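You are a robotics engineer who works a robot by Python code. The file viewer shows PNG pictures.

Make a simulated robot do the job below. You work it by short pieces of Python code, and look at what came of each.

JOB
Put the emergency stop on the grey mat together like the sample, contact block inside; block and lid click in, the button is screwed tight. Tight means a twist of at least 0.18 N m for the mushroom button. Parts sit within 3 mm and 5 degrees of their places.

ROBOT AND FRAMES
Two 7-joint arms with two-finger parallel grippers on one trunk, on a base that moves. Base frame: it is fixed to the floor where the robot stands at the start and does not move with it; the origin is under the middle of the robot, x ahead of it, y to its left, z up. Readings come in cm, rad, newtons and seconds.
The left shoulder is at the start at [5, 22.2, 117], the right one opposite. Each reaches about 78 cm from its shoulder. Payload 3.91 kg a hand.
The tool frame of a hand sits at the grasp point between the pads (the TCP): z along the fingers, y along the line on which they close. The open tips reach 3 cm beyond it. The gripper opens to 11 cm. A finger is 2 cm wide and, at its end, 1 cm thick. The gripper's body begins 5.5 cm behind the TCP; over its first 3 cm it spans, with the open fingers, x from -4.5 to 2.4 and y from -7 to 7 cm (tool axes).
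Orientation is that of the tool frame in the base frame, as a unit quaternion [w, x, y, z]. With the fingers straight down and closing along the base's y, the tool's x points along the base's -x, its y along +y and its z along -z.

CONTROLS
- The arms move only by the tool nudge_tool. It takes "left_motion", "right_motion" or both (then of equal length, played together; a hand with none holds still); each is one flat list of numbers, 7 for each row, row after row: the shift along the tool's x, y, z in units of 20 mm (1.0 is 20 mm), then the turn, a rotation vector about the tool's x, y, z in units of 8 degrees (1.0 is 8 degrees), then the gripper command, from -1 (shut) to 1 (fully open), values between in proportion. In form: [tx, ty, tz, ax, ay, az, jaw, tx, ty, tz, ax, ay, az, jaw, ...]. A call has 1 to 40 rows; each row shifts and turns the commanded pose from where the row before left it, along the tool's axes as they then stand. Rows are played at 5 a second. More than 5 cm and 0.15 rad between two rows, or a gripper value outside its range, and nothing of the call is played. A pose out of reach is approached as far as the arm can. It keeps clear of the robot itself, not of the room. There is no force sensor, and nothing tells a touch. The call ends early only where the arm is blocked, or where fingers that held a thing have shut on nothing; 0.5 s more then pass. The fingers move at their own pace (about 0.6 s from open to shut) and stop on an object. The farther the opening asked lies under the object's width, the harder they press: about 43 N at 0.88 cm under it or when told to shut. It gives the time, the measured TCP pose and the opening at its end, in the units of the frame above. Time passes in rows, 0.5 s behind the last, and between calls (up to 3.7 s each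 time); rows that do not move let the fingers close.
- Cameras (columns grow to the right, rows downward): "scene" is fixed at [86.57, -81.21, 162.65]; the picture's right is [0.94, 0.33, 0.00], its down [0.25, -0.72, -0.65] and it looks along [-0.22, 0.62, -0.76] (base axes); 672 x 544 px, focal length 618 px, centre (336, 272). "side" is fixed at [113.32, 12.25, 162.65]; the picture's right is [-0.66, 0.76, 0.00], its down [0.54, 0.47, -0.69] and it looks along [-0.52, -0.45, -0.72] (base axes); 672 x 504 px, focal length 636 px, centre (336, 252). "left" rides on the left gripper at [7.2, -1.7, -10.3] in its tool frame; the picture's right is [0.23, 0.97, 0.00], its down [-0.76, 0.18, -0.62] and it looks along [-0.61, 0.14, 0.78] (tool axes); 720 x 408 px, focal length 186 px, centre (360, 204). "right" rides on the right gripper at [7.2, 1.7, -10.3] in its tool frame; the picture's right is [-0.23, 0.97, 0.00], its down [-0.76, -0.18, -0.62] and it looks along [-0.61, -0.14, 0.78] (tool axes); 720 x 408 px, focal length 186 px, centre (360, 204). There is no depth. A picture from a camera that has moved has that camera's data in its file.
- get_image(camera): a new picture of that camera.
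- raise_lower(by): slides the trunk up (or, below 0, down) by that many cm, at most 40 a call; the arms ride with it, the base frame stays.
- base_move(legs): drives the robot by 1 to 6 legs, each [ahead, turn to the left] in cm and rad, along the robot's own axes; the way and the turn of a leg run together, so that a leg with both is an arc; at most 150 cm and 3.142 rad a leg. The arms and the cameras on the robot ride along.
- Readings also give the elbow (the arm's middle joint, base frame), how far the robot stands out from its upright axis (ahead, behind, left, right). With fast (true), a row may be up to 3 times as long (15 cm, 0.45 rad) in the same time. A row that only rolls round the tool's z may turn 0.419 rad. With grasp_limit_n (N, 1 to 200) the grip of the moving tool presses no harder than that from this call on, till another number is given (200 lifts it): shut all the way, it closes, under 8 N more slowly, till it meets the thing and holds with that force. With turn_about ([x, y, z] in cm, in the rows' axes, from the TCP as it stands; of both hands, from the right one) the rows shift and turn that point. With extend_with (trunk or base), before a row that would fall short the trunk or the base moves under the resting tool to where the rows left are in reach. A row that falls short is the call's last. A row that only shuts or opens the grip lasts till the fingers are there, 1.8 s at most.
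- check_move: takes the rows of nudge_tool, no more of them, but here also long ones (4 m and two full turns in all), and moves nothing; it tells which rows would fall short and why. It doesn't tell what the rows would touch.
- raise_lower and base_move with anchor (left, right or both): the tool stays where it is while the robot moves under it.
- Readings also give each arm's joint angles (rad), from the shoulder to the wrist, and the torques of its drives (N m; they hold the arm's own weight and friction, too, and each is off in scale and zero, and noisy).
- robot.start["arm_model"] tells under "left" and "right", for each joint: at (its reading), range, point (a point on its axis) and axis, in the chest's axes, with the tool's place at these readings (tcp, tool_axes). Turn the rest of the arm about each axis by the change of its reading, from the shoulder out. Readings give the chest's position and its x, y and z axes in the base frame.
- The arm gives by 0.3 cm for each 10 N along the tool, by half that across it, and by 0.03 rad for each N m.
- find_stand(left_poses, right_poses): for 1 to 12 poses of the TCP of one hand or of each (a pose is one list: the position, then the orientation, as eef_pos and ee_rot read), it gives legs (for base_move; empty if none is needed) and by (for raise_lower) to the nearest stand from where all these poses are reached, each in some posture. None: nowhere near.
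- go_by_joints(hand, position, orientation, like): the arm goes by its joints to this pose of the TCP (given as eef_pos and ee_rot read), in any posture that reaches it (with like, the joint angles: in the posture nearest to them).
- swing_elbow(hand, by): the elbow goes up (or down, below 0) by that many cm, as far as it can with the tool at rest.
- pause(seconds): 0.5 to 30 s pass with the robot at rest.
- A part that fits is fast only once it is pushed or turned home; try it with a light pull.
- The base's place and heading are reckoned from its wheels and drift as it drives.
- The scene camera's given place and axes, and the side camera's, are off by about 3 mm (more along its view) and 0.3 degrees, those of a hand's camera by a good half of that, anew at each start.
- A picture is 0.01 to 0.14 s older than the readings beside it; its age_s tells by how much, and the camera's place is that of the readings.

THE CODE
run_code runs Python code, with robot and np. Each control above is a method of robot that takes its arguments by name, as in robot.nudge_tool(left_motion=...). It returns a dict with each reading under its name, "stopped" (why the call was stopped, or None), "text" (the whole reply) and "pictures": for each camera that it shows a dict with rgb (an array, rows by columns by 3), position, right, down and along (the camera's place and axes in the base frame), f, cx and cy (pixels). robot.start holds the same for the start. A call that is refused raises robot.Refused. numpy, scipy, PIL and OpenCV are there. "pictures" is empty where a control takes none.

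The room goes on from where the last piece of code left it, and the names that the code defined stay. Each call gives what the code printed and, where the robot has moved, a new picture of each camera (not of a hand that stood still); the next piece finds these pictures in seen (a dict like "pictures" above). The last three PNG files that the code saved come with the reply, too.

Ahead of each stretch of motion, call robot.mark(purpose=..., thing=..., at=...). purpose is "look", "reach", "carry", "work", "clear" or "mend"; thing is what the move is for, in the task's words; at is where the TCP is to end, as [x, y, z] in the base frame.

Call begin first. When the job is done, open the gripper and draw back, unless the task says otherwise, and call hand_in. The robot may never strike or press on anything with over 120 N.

Request:
begin()

```text
The code runs in /workdir/runs/start0.
t: 0.0
left_eef_pos: [45.49, -1.08, 107.39]
left_ee_rot: [0.0, 0.0, 1.0, 0.0]
left_opening: 10.97
left_joint angles: [1.866, 0.166, -1.667, 1.382, -1.276, 1.581, -1.937]
left_joint torques: [13.73, 0.88, 6.11, -2.17, 0.04, 0.02, -0.09]
left_elbow: [33.31, 25.12, 125.17]
right_eef_pos: [29.34, -27.71, 111.94]
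right_ee_rot: [0.0, 0.0, 1.0, -0.001]
right_opening: 11.02
right_joint angles: [-0.112, 2.084, 0.476, 2.262, -0.967, 1.489, -2.32]
right_joint torques: [5.41, 6.67, 3.63, -3.07, 0.09, 0.14, -0.03]
right_elbow: [8.46, -47.84, 132.13]
trunk travel left (down, up): [-41.2, 7.1]
robot x, y, heading: [-0.2, 0.27, -0.005]
stands out: [50.1, 29.3, 31.2, 55.0]
chest position: [0.17, 0.06, 117.01]
chest axes: [[1.0, 0.0, 0.0], [0.0, 1.0, 0.0], [0.0, 0.0, 1.0]]
at 0 s; pictures: scene, right, left, side
```

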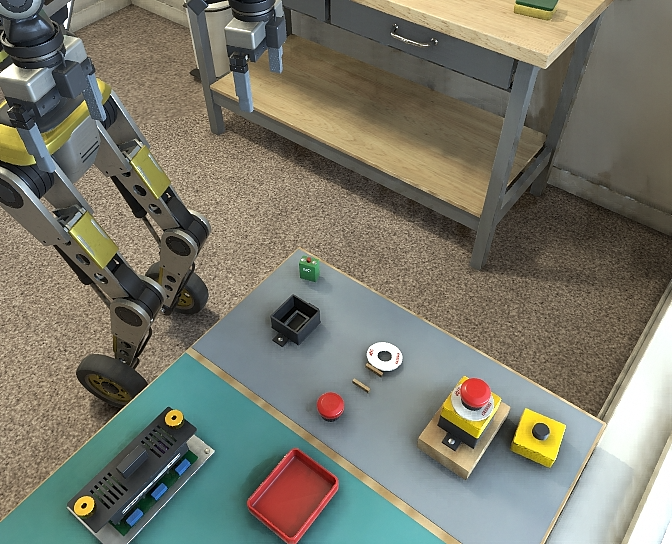

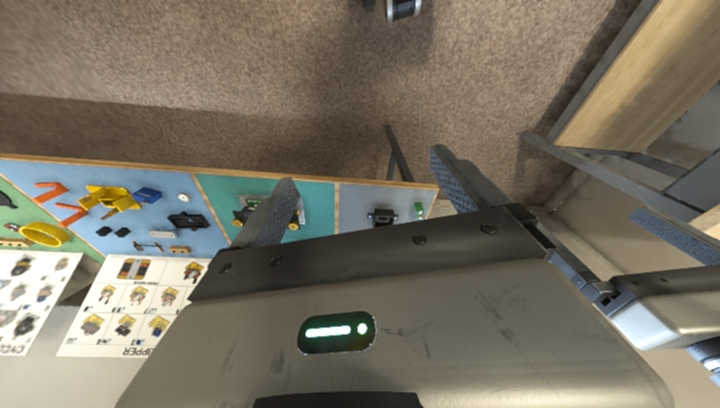

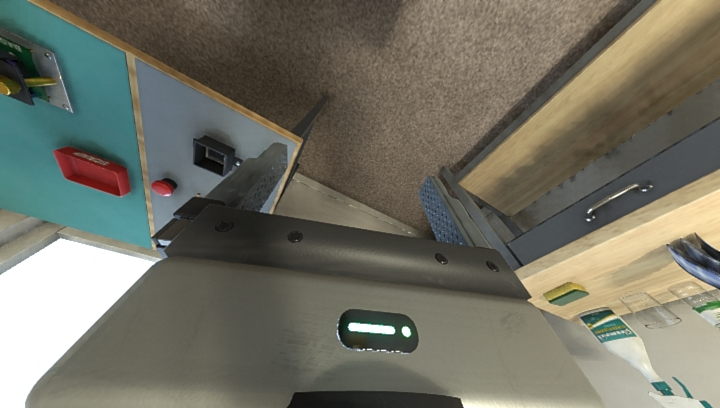

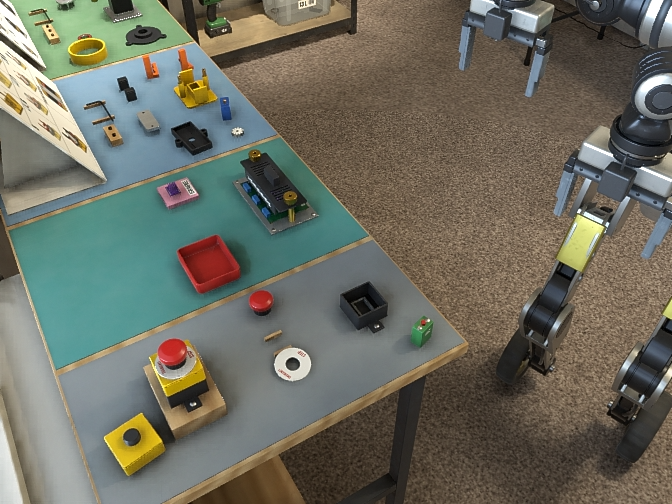

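```python
from PIL import Image
import json
print(robot.start.keys())
print(robot.start['text'])
print(json.dumps(robot.start['arm_model'],default=lambda o: o.tolist()))
P=robot.start['pictures']
for k,v in P.items():
    print(k,{a:(b if a!='rgb' else b.shape) for a,b in v.items()})
def crop(p,box,s,name):
    im=Image.fromarray(p['rgb'].astype(np.uint8)).crop(box)
    im=im.resize((int(im.width*s),int(im.height*s)),Image.LANCZOS); im.save(name)
crop(P['scene'],(250,230,600,500),4,'a.png')
crop(P['side'],(80,260,480,500),3.5,'b.png')
```

```text
dict_keys(['stopped', 'text', 't', 'left_eef_pos', 'left_ee_rot', 'left_opening', 'left_joint angles', 'left_joint torques', 'left_elbow', 'right_eef_pos', 'right_ee_rot', 'right_opening', 'right_joint angles', 'right_joint torques', 'right_elbow', 'trunk travel left (down, up)', 'robot x, y, heading', 'stands out', 'chest position', 'chest axes', 'pictures', 'arm_model'])
t: 0.0
left_eef_pos: [45.49, -1.08, 107.39]
left_ee_rot: [0.0, 0.0, 1.0, 0.0]
left_opening: 10.97
left_joint angles: [1.866, 0.166, -1.667, 1.382, -1.276, 1.581, -1.937]
left_joint torques: [13.73, 0.88, 6.11, -2.17, 0.04, 0.02, -0.09]
left_elbow: [33.31, 25.12, 125.17]
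right_eef_pos: [29.34, -27.71, 111.94]
right_ee_rot: [0.0, 0.0, 1.0, -0.001]
right_opening: 11.02
right_joint angles: [-0.112, 2.084, 0.476, 2.262, -0.967, 1.489, -2.32]
right_joint torques: [5.41, 6.67, 3.63, -3.07, 0.09, 0.14, -0.03]
right_elbow: [8.46, -47.84, 132.13]
trunk travel left (down, up): [-41.2, 7.1]
robot x, y, heading: [-0.2, 0.27, -0.005]
stands out: [50.1, 29.3, 31.2, 55.0]
chest position: [0.17, 0.06, 117.01]
chest axes: [[1.0, 0.0, 0.0], [0.0, 1.0, 0.0], [0.0, 0.0, 1.0]]
{"left": {"at": [1.86611, 0.16546, -1.66627, 1.3816, -1.27636, 1.58197, -1.93732], "range": [[-1.15192, 2.96706], [-0.40143, 2.56563], [-2.56563, 2.56563], [0.03491, 2.51327], [-2.86234, 2.86234], [-2.00713, 2.00713], [-3.00197, 3.00197]], "point": [[5.0, 15.78, 0.0], [5.0, 22.22, 0.0], [13.42, 23.69, 2.56], [33.45, 25.16, 8.46], [38.54, 17.25, 9.14], [45.57, -1.03, 9.37], [45.57, -1.03, 3.87]], "axis": [[0.0, -1.0, 0.0], [-0.2911, 0.0, 0.9567], [-0.9436, -0.1647, -0.2871], [0.2748, 0.0939, -0.9569], [-0.3587, 0.9334, -0.0114], [0.9334, 0.3587, 0.0], [0.0, 0.0002, 1.0]], "slides": [false, false, false, false, false, false, false], "tcp": [45.57, -1.03, -9.63], "tool_axes": [[-1.0, -0.0004, 0.0], [-0.0004, 1.0, -0.0002], [0.0, -0.0002, -1.0]]}, "right": {"at": [-0.11118, 2.08427, 0.47682, 2.26264, -0.96621, 1.48894, -2.32042], "range": [[-1.15192, 2.96706], [-0.40143, 2.56563], [-2.56563, 2.56563], [0.03491, 2.51327], [-2.86234, 2.86234], [-2.00713, 2.00713], [-3.00197, 3.00197]], "point": [[5.0, -15.78, 0.0], [5.0, -22.22, 0.0], [5.49, -30.0, 4.36], [8.48, -47.69, 15.13], [16.0, -42.03, 15.51], [29.31, -27.74, 13.92], [29.31, -27.74, 8.42]], "axis": [[0.0, -1.0, 0.0], [-0.9938, 0.0, 0.1109], [0.0545, -0.871, 0.4882], [-0.3703, 0.4364, 0.82], [0.6793, 0.7293, -0.0814], [-0.7317, 0.6816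, -0.0001], [0.0003, 0.0002, -1.0]], "slides": [false, false, false, false, false, false, false], "tcp": [29.31, -27.74, -5.08], "tool_axes": [[-1.0, 0.0003, -0.0003], [0.0003, 1.0, 0.0002], [0.0003, 0.0002, -1.0]]}}
scene {'position': array([ 86.57, -81.21, 162.65]), 'right': array([0.9438, 0.3304, 0.    ]), 'down': array([ 0.2505, -0.7156, -0.652 ]), 'along': array([-0.2154,  0.6154, -0.7582]), 'f': 617.6, 'cx': 336.0, 'cy': 272.0, 'age_s': 0.056, 'rgb': (544, 672, 3)}
right {'position': array([ 22.08, -26.08, 122.32]), 'right': array([0.2273, 0.9738, 0.    ]), 'down': array([ 0.7605, -0.1776,  0.6246]), 'along': array([ 0.6083, -0.142 , -0.7809]), 'f': 186.1, 'cx': 360.0, 'cy': 204.0, 'age_s': 0.02, 'rgb': (408, 720, 3)}
left {'position': array([ 38.32,  -2.84, 117.69]), 'right': array([-2.280e-01,  9.737e-01, -7.000e-04]), 'down': array([0.7621, 0.1789, 0.6223]), 'along': array([ 0.606 ,  0.1413, -0.7829]), 'f': 186.1, 'cx': 360.0, 'cy': 204.0, 'age_s': 0.039, 'rgb': (408, 720, 3)}
side {'position': array([113.32,  12.25, 162.65]), 'right': array([-0.6554,  0.7552,  0.    ]), 'down': array([ 0.5446,  0.4726, -0.6929]), 'along': array([-0.5233, -0.4541, -0.7211]), 'f': 636.3, 'cx': 336.0, 'cy': 252.0, 'age_s': 0.069, 'rgb': (504, 672, 3)}
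at 0 s; pictures: a.png, b.png
```

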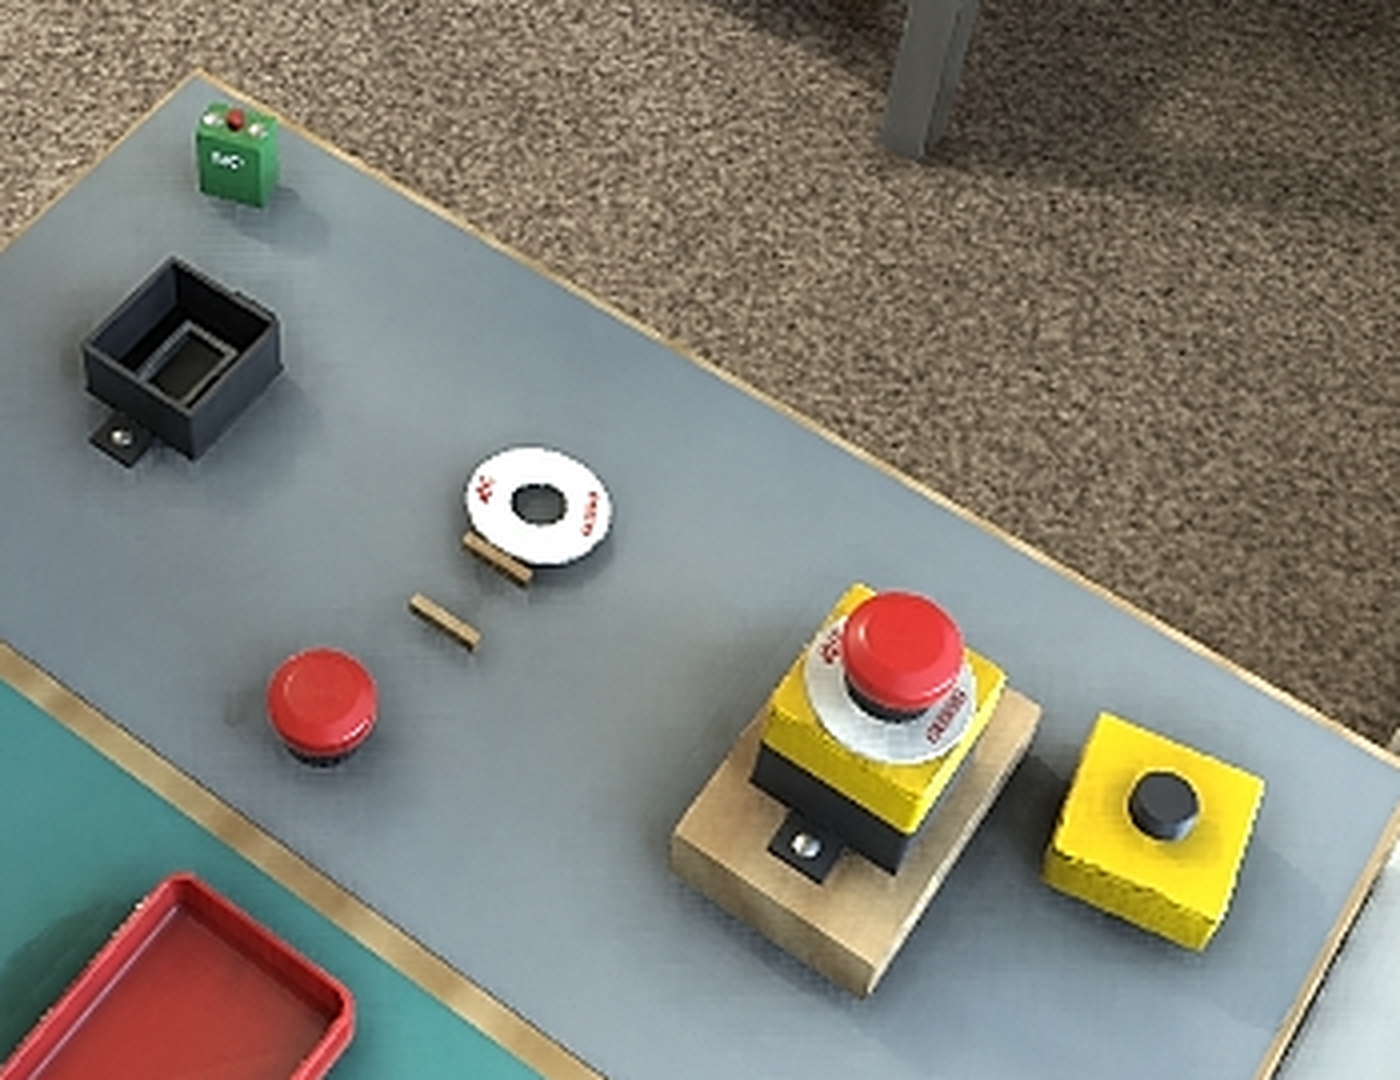

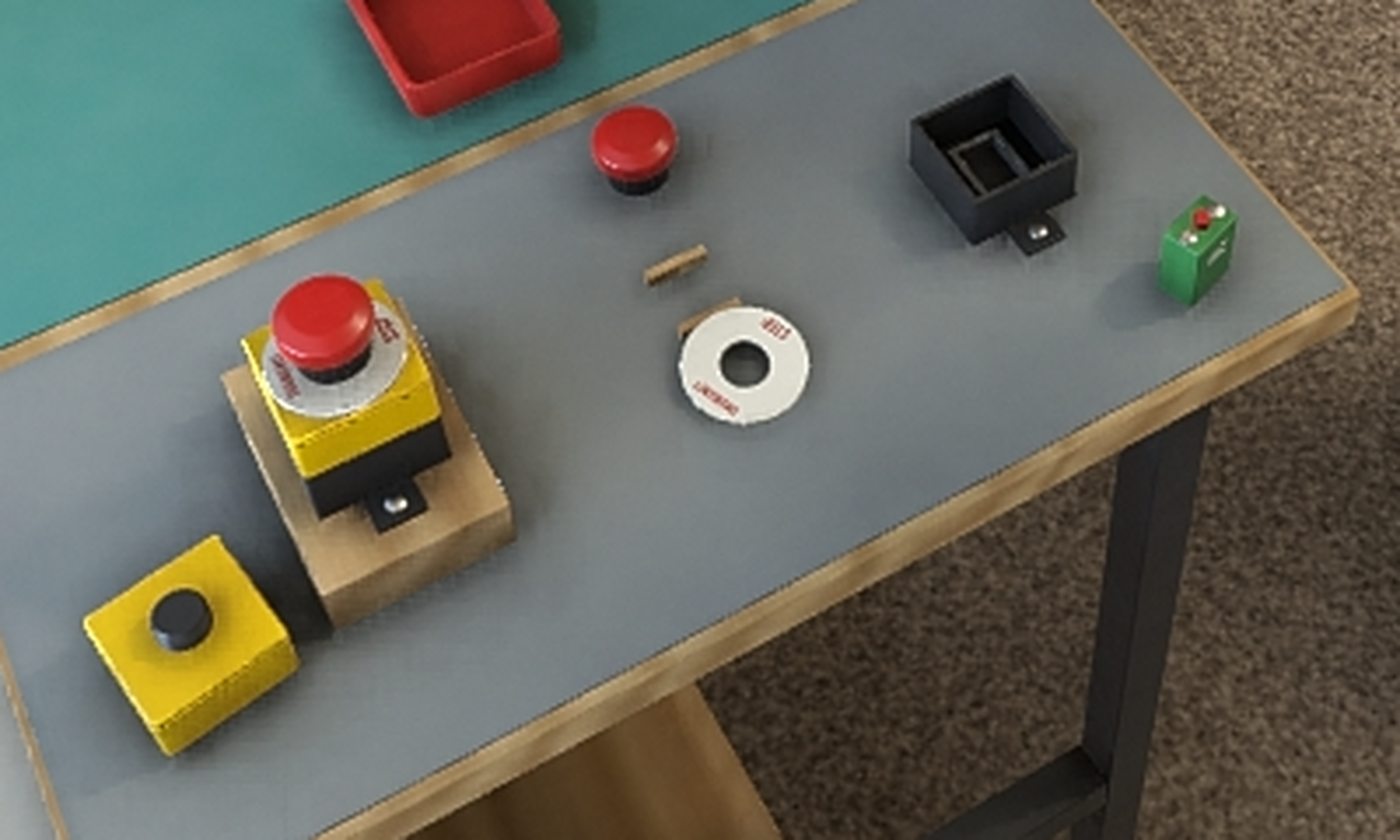

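```python
from PIL import ImageDraw
def avg(cam,n=6):
    ps=[robot.get_image(camera=cam)['pictures'][cam] for i in range(n)]
    p=dict(ps[-1]); p['rgb']=np.mean([q['rgb'].astype(float) for q in ps],0)
    print(cam,np.std([q['rgb'].astype(float) for q in ps],0).mean())
    return p
S0=avg('scene');D0=avg('side')
def zoom(p,c,r,s=None,gamma=1.0,grid=10,interp=Image.BICUBIC):
    if np.isscalar(r): r=(r,r)
    box=(int(c[0]-r[0]),int(c[1]-r[1]),int(c[0]+r[0]),int(c[1]+r[1]))
    if s is None: s=max(1,int(700/(box[2]-box[0])))
    a=(np.clip(p['rgb']/255.,0,1)**gamma*255).astype(np.uint8)
    im=Image.fromarray(a).crop(box); im=im.resize((im.width*s,im.height*s),interp)
    d=ImageDraw.Draw(im)
    if grid:
        for x in range(box[0],box[2]):
            if x%grid==0:
                X=(x-box[0])*s; d.line([(X,0),(X,8)],fill=(0,255,255)); d.text((X+2,8),str(x),fill=(0,255,255))
        for y in range(box[1],box[3]):
            if y%grid==0:
                Y=(y-box[1])*s; d.line([(0,Y),(8,Y)],fill=(0,255,255)); d.text((10,Y-4),str(y),fill=(0,255,255))
    im.box=box; im.s=s
    return im
def hcat(ims,name):
    W=sum(i.width for i in ims);H=max(i.height for i in ims)
    o=Image.new('RGB',(W,H));x=0
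    for i in ims: o.paste(i,(x,0));x+=i.width
    o.save(name)
hcat([zoom(S0,(296,321),35,10,0.6),zoom(D0,(364,308),35,10,0.6)],'a.png')
hcat([zoom(S0,(309,268),25,14,0.8),zoom(D0,(422,331),25,14,0.8)],'b.png')
hcat([zoom(S0,(378,366),35,10),zoom(D0,(287,355),35,10)],'c.png')
```

```text
scene 0.7274884278546802
side 0.6766644839503464
at 0 s; pictures: a.png, b.png, c.png
```

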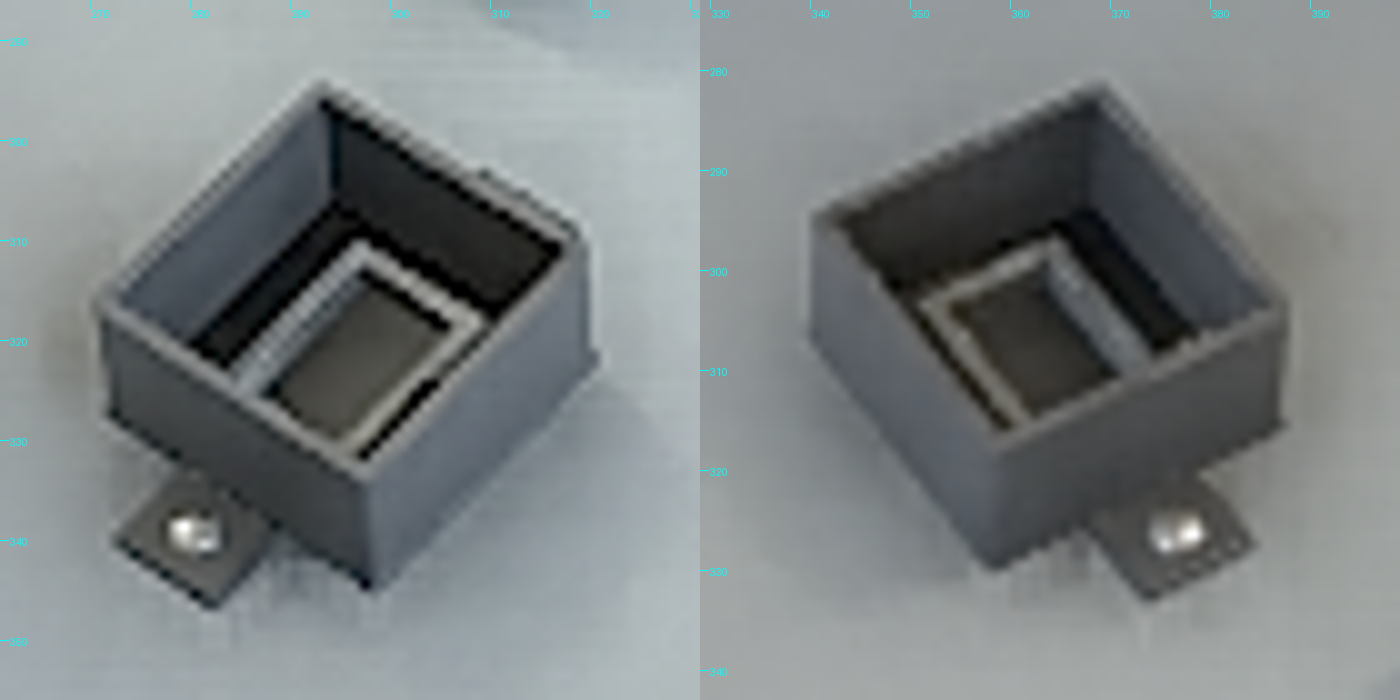

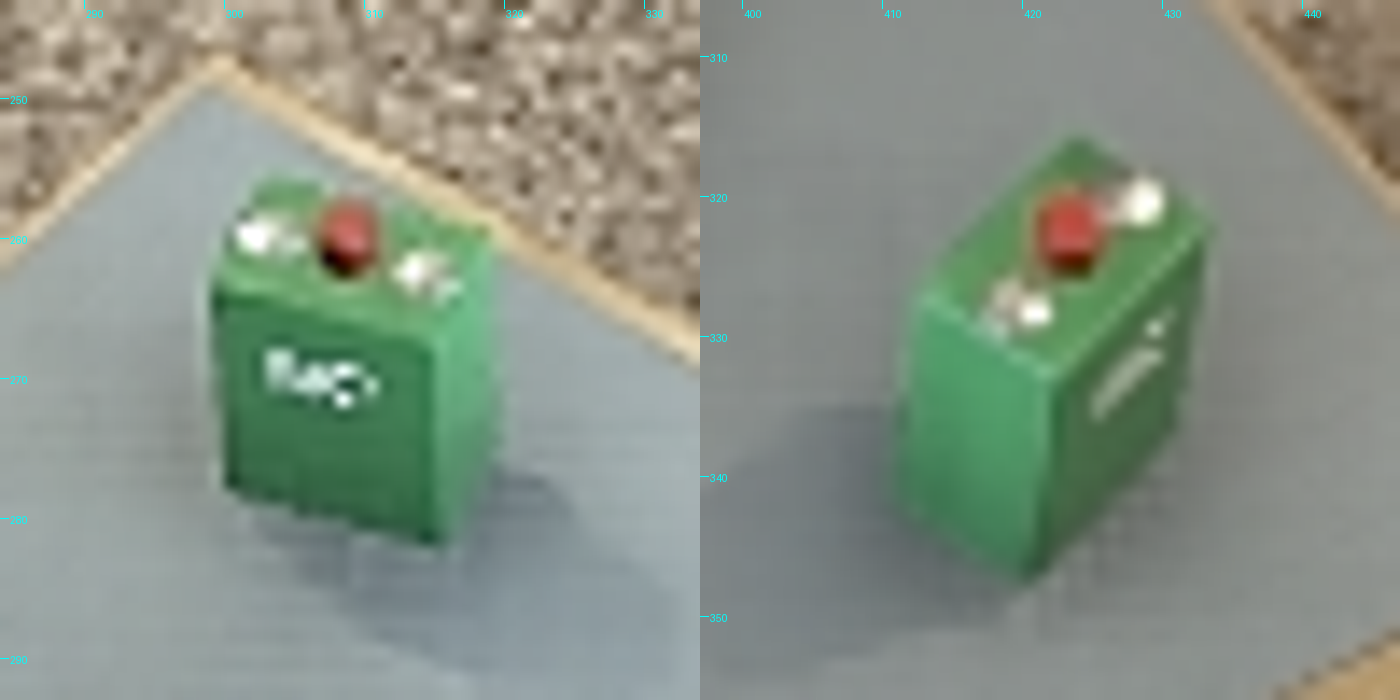

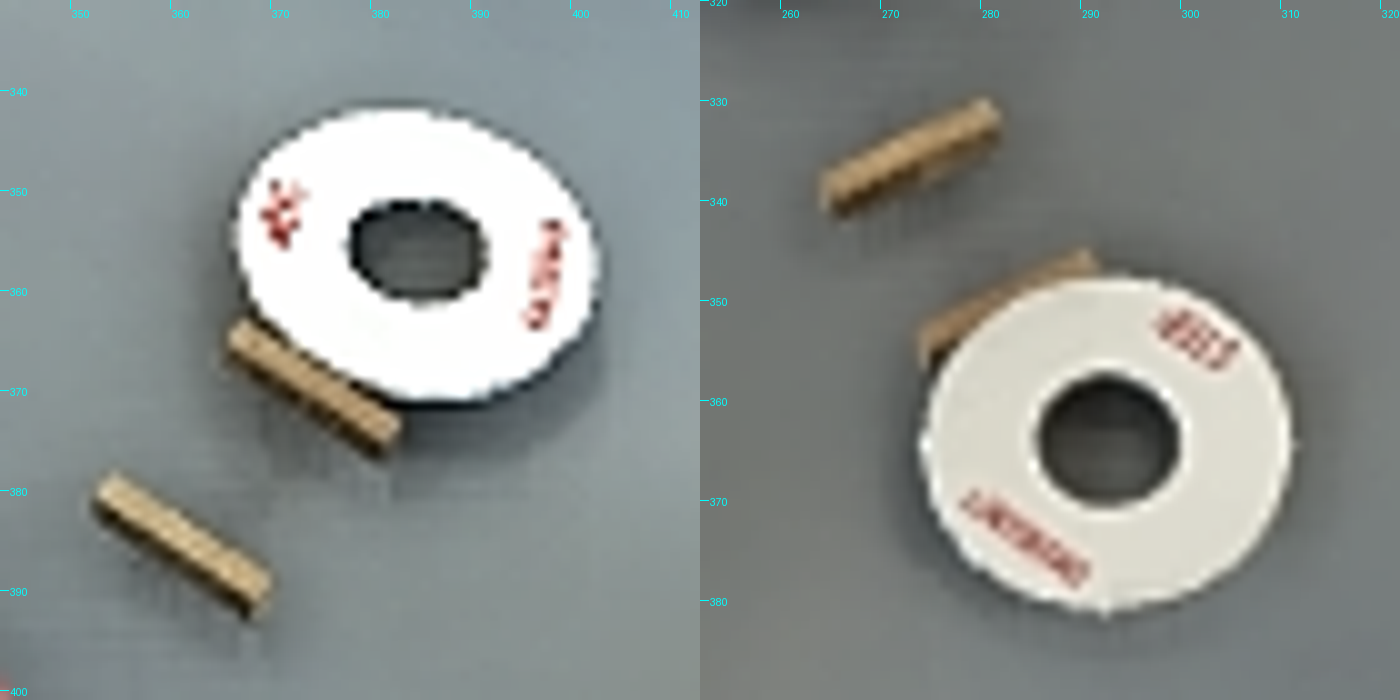

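```python
hcat([zoom(S0,(465,420),(55,60),7),zoom(D0,(185,385),(55,60),7)],'a.png')
hcat([zoom(S0,(538,437),35,10),zoom(D0,(134,444),35,10)],'b.png')
hcat([zoom(S0,(331,407),25,14,0.8),zoom(D0,(262,303),25,14,0.8)],'c.png')
def ray(p,uv):
    d=np.array(p['along'])+np.array(p['right'])*(uv[0]-p['cx'])/p['f']+np.array(p['down'])*(uv[1]-p['cy'])/p['f']
    return np.array(p['position'],float),d/np.linalg.norm(d)
def proj(p,X):
    X=np.atleast_2d(X)-np.array(p['position']); z=X@np.array(p['along'])
    return np.squeeze(np.c_[p['cx']+p['f']*(X@np.array(p['right']))/z,p['cy']+p['f']*(X@np.array(p['down']))/z])
def tri(*obs):
    A=np.zeros((3,3));b=np.zeros(3);rs=[]
    for p,uv in obs:
        o,d=ray(p,uv);M=np.eye(3)-np.outer(d,d);A+=M;b+=M@o;rs.append((o,M))
    X=np.linalg.solve(A,b)
    return X,[round(float(np.linalg.norm(M@(X-o))),2) for o,M in rs]
def onz(p,uv,z):
    o,d=ray(p,uv);return o+d*(z-o[2])/d[2]
np.set_printoptions(precision=2,suppress=True,linewidth=150)
pts={'corner':((299.3,246.8),(467.5,343.5)),
'box -x+y':((293,294),(388,303.3)),
'box +x+y':((319.5,309.5),(358.5,318)),
'box +x-y':((297.3,334),(339.8,294.5)),
'box -x-y':((270.3,316.5),(368.7,280.7)),
'plunger':((308.8,259),(423.3,321.8)),
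'ring':((384.7,356.2),(292.8,364)),
'button':((330.5,403.5),(261.2,300)),
}
for k,(a,b) in pts.items(): print(k,tri((S0,a),(D0,b)))
```

```text
corner (array([ 54.92, -10.85,  80.22]), [0.09, 0.09])
box -x+y (array([ 59.03, -23.82,  83.54]), [0.02, 0.02])
box +x+y (array([ 64.34, -25.47,  83.59]), [0.11, 0.11])
box +x-y (array([ 62.6 , -30.92,  83.4 ]), [0.03, 0.03])
box -x-y (array([ 57.29, -29.22,  83.47]), [0.0, 0.0])
plunger (array([ 59.23, -16.89,  84.86]), [0.06, 0.06])
ring (array([ 76.22, -28.7 ,  80.89]), [0.04, 0.04])
button (array([ 71.4 , -40.2 ,  82.68]), [0.02, 0.02])
at 0 s; pictures: a.png, b.png, c.png
```

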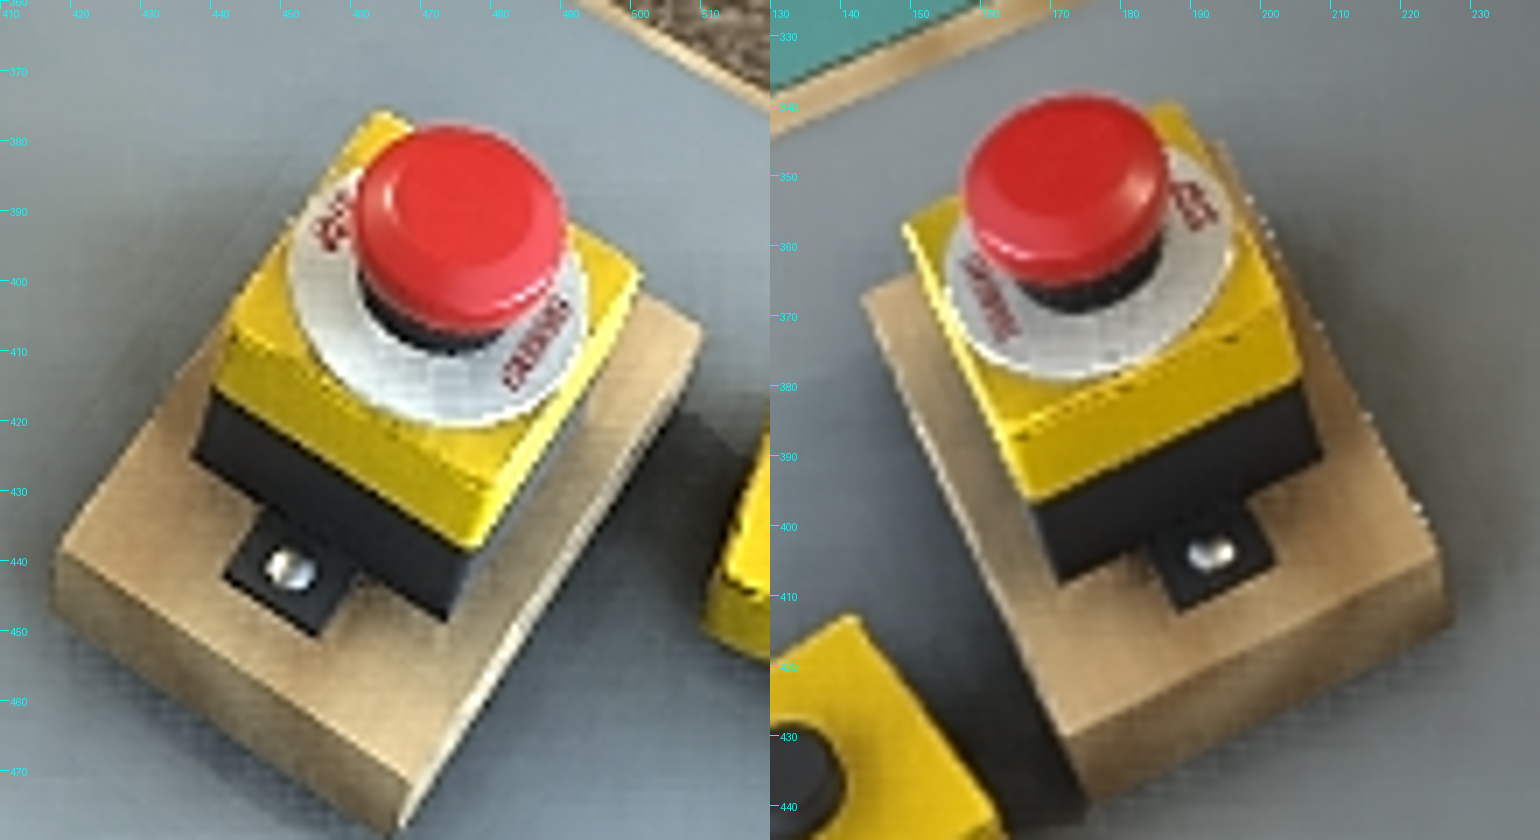

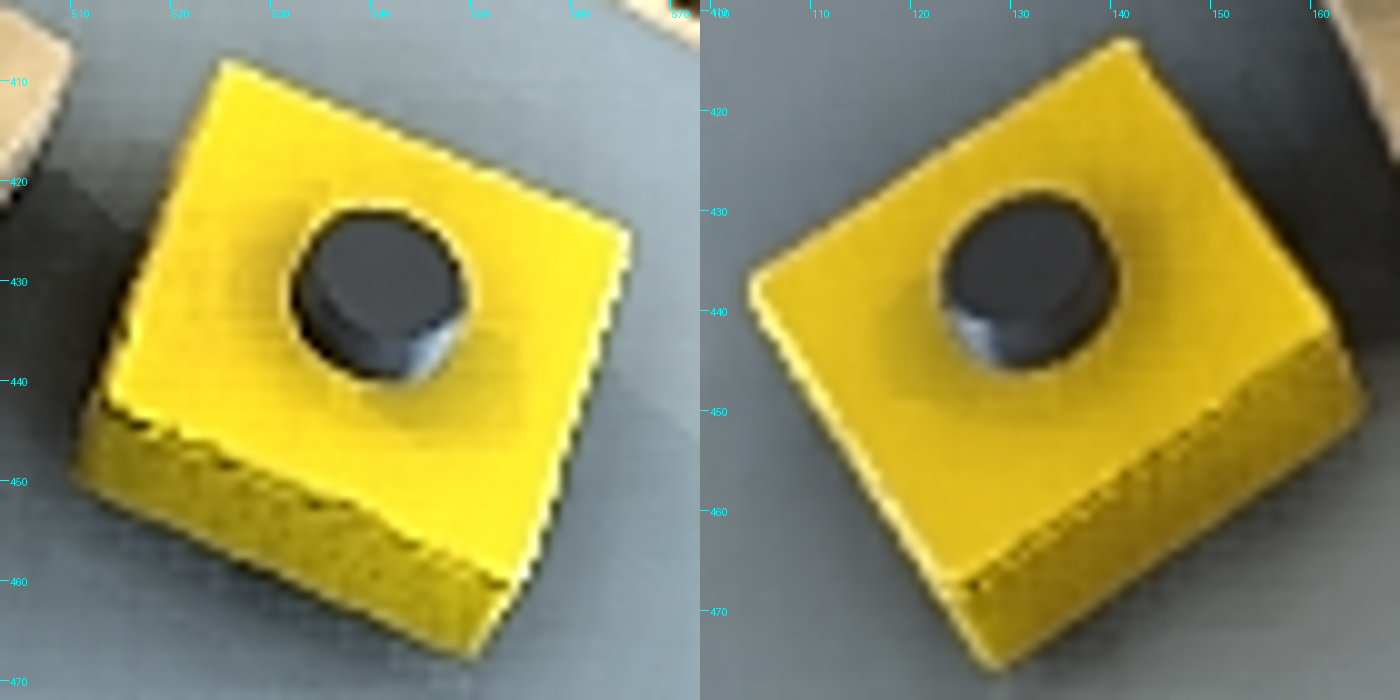

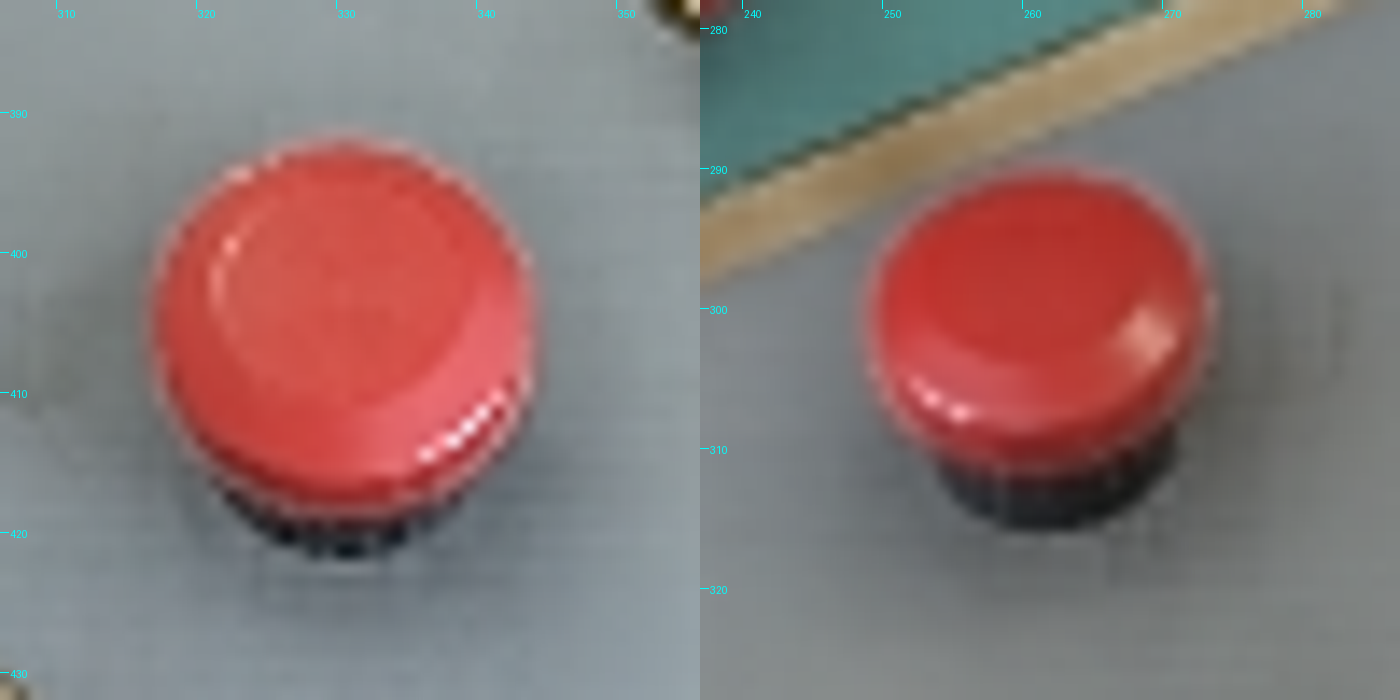

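```python
from scipy.optimize import least_squares
from scipy.spatial.transform import Rotation as Rot
from scipy import ndimage
def Rz(a): return Rot.from_euler('z',a,degrees=True).as_matrix()
def boxpt(c,yaw,a,b,z,sx,sy): return np.r_[c,0]+Rz(yaw)@np.array([sx*a/2,sy*b/2,z])
def fitbox(obs,x0,fix={}):
    # params cx,cy,yaw,a,b,z0,z1 ; obs: (p,uv,sx,sy,top)
    def res(x):
        r=[]
        for p,uv,sx,sy,t in obs: r+=list(proj(p,boxpt(x[:2],x[2],x[3],x[4],x[6] if t else x[5],sx,sy))-uv)
        for k,v in fix.items(): r.append(100*(x[k]-v))
        return np.array(r)
    s=least_squares(res,x0); print(s.x,'rms',np.sqrt(np.mean(s.fun**2)).round(2)); return s.x
box=fitbox([(S0,(293,294),-1,1,1),(S0,(319.5,309.5),1,1,1),(S0,(297.3,334),1,-1,1),(S0,(270.3,316.5),-1,-1,1),(S0,(271.7,327.8),-1,-1,0),(S0,(298,345.3),1,-1,0),(S0,(320.7,321.8),1,1,0),
 (D0,(388,303.3),-1,1,1),(D0,(358.5,318),1,1,1),(D0,(339.8,294.5),1,-1,1),(D0,(368.7,280.7),-1,-1,1),(D0,(339.8,306.5),1,-1,0),(D0,(358,330.3),1,1,0),(D0,(387.6,315.5),-1,1,0)],[60.8,-27.3,-17,5.6,5.6,80.3,83.5])
blk=fitbox([(S0,(303,255.5),-1,1,1),(S0,(319.5,259.7),1,1,1),(S0,(315,267.3),1,-1,1),(S0,(299,263),-1,-1,1),(S0,(300,277.8),-1,-1,0),(S0,(315.5,282.3),1,-1,0),
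 (D0,(433.5,321.7),-1,1,1),(D0,(422,332.8),1,1,1),(D0,(412.5,326.5),1,-1,1),(D0,(424,315.6),-1,-1,1),(D0,(411,341.5),1,-1,0),(D0,(420.5,347.8),1,1,0),(D0,(431.3,336.3),-1,1,0)],[59.2,-16.9,5,3,1.8,80.3,84.5])
lid=fitbox([(S0,(525.3,407.7),-1,1,1),(S0,(566.3,425.3),1,1,1),(S0,(555,461),1,-1,1),(S0,(513,442),-1,-1,1),(S0,(510,450),-1,-1,0),(S0,(550,468.5),1,-1,0),
 (D0,(162.5,442),-1,1,1),(D0,(124.5,468),1,1,1),(D0,(103.5,437),1,-1,1),(D0,(141.7,412.3),-1,-1,1),(D0,(128,476.5),1,1,0),(D0,(166,450),-1,1,0)],[98,-35,-5,6,6,80.3,82.5])
slid=fitbox([(S0,(464,375.5),-1,1,1),(S0,(502,398.5),1,1,1),(S0,(480.5,430.5),1,-1,1),(S0,(442.3,406.3),-1,-1,1),(S0,(440,415),-1,-1,0),(S0,(477.5,439),1,-1,0),
 (D0,(203.3,370),-1,1,1),(D0,(163.7,388),1,1,1),(D0,(148.7,357),1,-1,1),(D0,(187.7,339.3),-1,-1,1),(D0,(167,397),1,1,0),(D0,(206,379),-1,1,0)],[90,-35,-17,6,6,85,87])
sped=fitbox([(S0,(510.3,406.3),1,1,1),(S0,(469,471.7),1,-1,1),(S0,(418,438),-1,-1,1),(S0,(417,447),-1,-1,0),(S0,(466.5,480),1,-1,0),
 (D0,(225.7,404),-1,1,1),(D0,(172,430.3),1,1,1),(D0,(143,367.3),1,-1,1),(D0,(175.3,439.5),1,1,0),(D0,(227.5,413.5),-1,1,0)],[90,-35,-17,8,12,80,82])
print('stud top',tri((S0,(541.8,429.5)),(D0,(130.8,434.8))))
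print('btn top',tri((S0,(330.5,402)),(D0,(261.2,297.5))))
print('s btn top',tri((S0,(476.3,388.8)),(D0,(171.5,348.3))))
print('slat far', tri((S0,(353.3,379.3)),(D0,(281.3,331))),tri((S0,(369.3,389.7)),(D0,(264.5,338.7))))
print('slat near', tri((S0,(366.7,363.8)),(D0,(291.3,345.8))),tri((S0,(382.5,373.8)),(D0,(274.3,354))))
```

```text
[ 60.81 -27.35 -17.62   5.61   5.71  80.35  83.5 ] rms 0.3
[ 59.22 -16.87  -0.88   2.93   1.84  80.39  84.26] rms 0.24
[100.25 -35.39  -8.07   5.73   5.87  81.07  83.45] rms 0.66
[ 90.29 -36.97 -18.     5.72   5.86  86.54  88.88] rms 0.31
[ 90.26 -37.   -17.61   7.91  11.96  80.61  83.26] rms 0.38
stud top (array([100.23, -35.39,  84.68]), [0.09, 0.09])
btn top (array([ 71.37, -40.23,  83.21]), [0.03, 0.03])
s btn top (array([ 90.24, -36.93,  92.35]), [0.03, 0.03])
slat far (array([ 72.93, -34.32,  80.99]), [0.01, 0.01]) (array([ 75.76, -35.25,  81.03]), [0.01, 0.01])
slat near (array([ 74.03, -31.09,  81.1 ]), [0.03, 0.03]) (array([ 76.84, -32.  ,  81.11]), [0.02, 0.02])
at 0 s; pictures: none, as the robot has not moved
```

```python
def samp(img,uv):
    uv=np.atleast_2d(uv)
    return ndimage.map_coordinates(img,[uv[:,1]-0.5,uv[:,0]-0.5],order=1,mode='nearest')
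def radial_edges(img,c,rmin,rmax,sign,angs):
    out=[]
    for a in angs:
        d=np.array([np.cos(a),np.sin(a)]);rr=np.arange(rmin,rmax,0.1)
        v=samp(img,np.array(c)+rr[:,None]*d);g=ndimage.gaussian_filter1d(v,5,order=1,mode='nearest')*sign
        out.append(np.array(c)+rr[np.argmax(g)]*d)
    return np.array(out)
angs=np.linspace(0,2*np.pi,60,endpoint=False)
E={}
for n,p,c in (('S',S0,(384.7,356.2)),('D',D0,(292.8,364))):
    g=p['rgb'][:,:,2]*0.3+p['rgb'][:,:,0]*0.7
    E[n]=(p,radial_edges(g,c,12,22,-1,angs),radial_edges(g,c,2,10,1,angs))
def circ_res(p,uvs,C,n,r):
    out=[]
    for uv in uvs:
        o,d=ray(p,uv);X=o+d*((C-o)@n)/(d@n);out.append(np.linalg.norm(X-C)-r)
    return out
def res(x):
    n=np.array([x[3],x[4],1]);n/=np.linalg.norm(n);r=[]
    for k,(p,eo,ei) in E.items():
        b=x[7] if k=='S' else 0
        r+=circ_res(p,eo,x[:3],n,x[5]+b)+circ_res(p,ei,x[:3],n,x[6]-b)
    return np.array(r)
s=least_squares(res,[76.2,-28.7,80.9,0,0,2.8,1.1,0],loss='soft_l1',f_scale=0.03);print(s.x.round(3).tolist(),np.std(s.fun))
print('floor pts')
for n,uv in dict(benchleg1=(478,269),benchleg2=(217,134),benchleg3=(540,196),wall1=(560,192),wall2=(671,240),rwheel=(113,408),lwheel=(183,315),bin=(205,85)).items(): print(n,onz(S0,uv,0))
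print('bench top corner',onz(S0,(546,62),90),onz(S0,(546,62),85))
print('table far corner',onz(S0,(605,423),80.5))
print('knees',tri((S0,(135,295)),(D0,(545,318))),tri((S0,(185,240)),(D0,(645,380))))
def qdown(yaw):
    R=Rz(yaw)@np.diag([-1,1,-1.]);q=Rot.from_matrix(R).as_quat();return [q[3],q[0],q[1],q[2]]
poses=[[59.2,-16.9,86]+qdown(-90),[60.8,-27.35,86]+qdown(-17.6),[100.2,-35.4,84]+qdown(-98),[76.2,-28.7,83.5]+qdown(-107),[71.4,-40.2,84]+qdown(-60)]
print(robot.find_stand(left_poses=poses)['text'])
print(robot.find_stand(right_poses=poses)['text'])
```

```text
[76.226, -28.683, 80.904, 0.055, 0.126, 2.797, 1.101, 0.011] 0.0681725971592865
floor pts
benchleg1 [86.65 68.47  0.  ]
benchleg2 [-33.78 107.76   0.  ]
benchleg3 [102.29 113.74   0.  ]
wall1 [109.37 118.66   0.  ]
wall2 [150.24 105.53   0.  ]
rwheel [ -3.8  -20.15   0.  ]
lwheel [-0.82 16.7   0.  ]
bin [-55.97 139.8    0.  ]
bench top corner [89.32 50.29 90.  ] [89.51 59.34 85.  ]
table far corner [109.57 -28.9   80.5 ]
knees (array([ 11.98, -10.62,  46.71]), [1.25, 1.25]) (array([10.76, 13.39, 42.53]), [0.29, 0.29])
legs: None
by: None
legs: [[0.0, 0.321], [71.15, 0.0], [0.0, -0.321]]
by: 0.0
at 0 s; pictures: scene, side
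```

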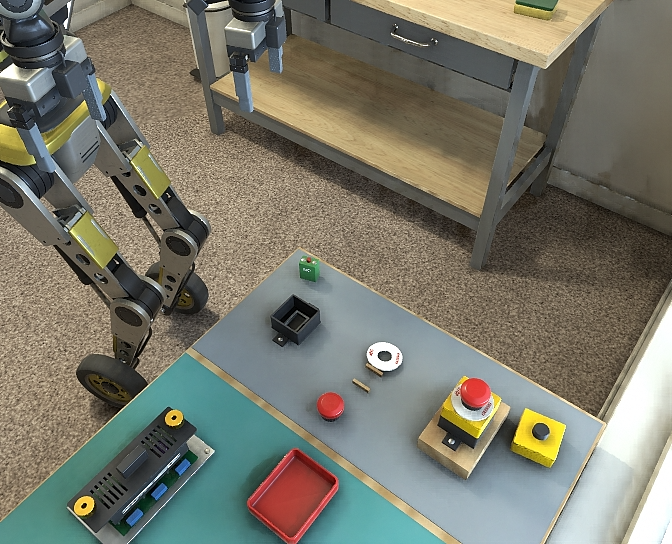

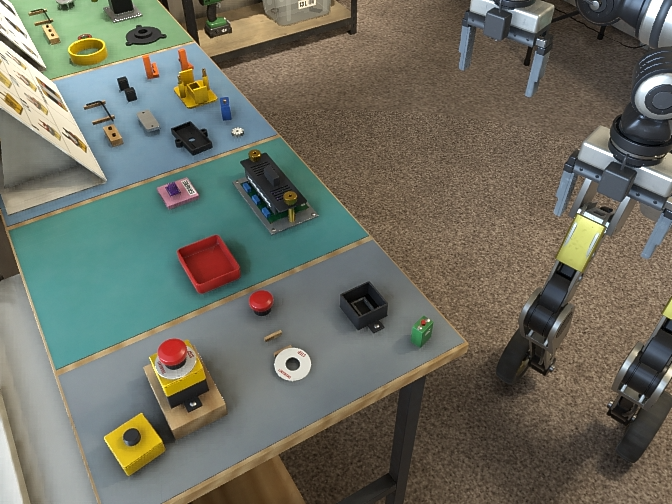

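```python
hcat([zoom(S0,(255,60),(50,60),6),zoom(S0,(60,95),(60,85),4),zoom(D0,(612,185),(60,80),4)],'a.png')
L0=avg('left');R0=avg('right')
zoom(L0,(180,170),(180,170),4,grid=20).save('b.png')
zoom(R0,(240,260),(240,140),3,grid=20).save('c.png')
```

```text
left 4.325024378897402
right 2.1603611969070955
at 0 s; pictures: a.png, b.png, c.png
```

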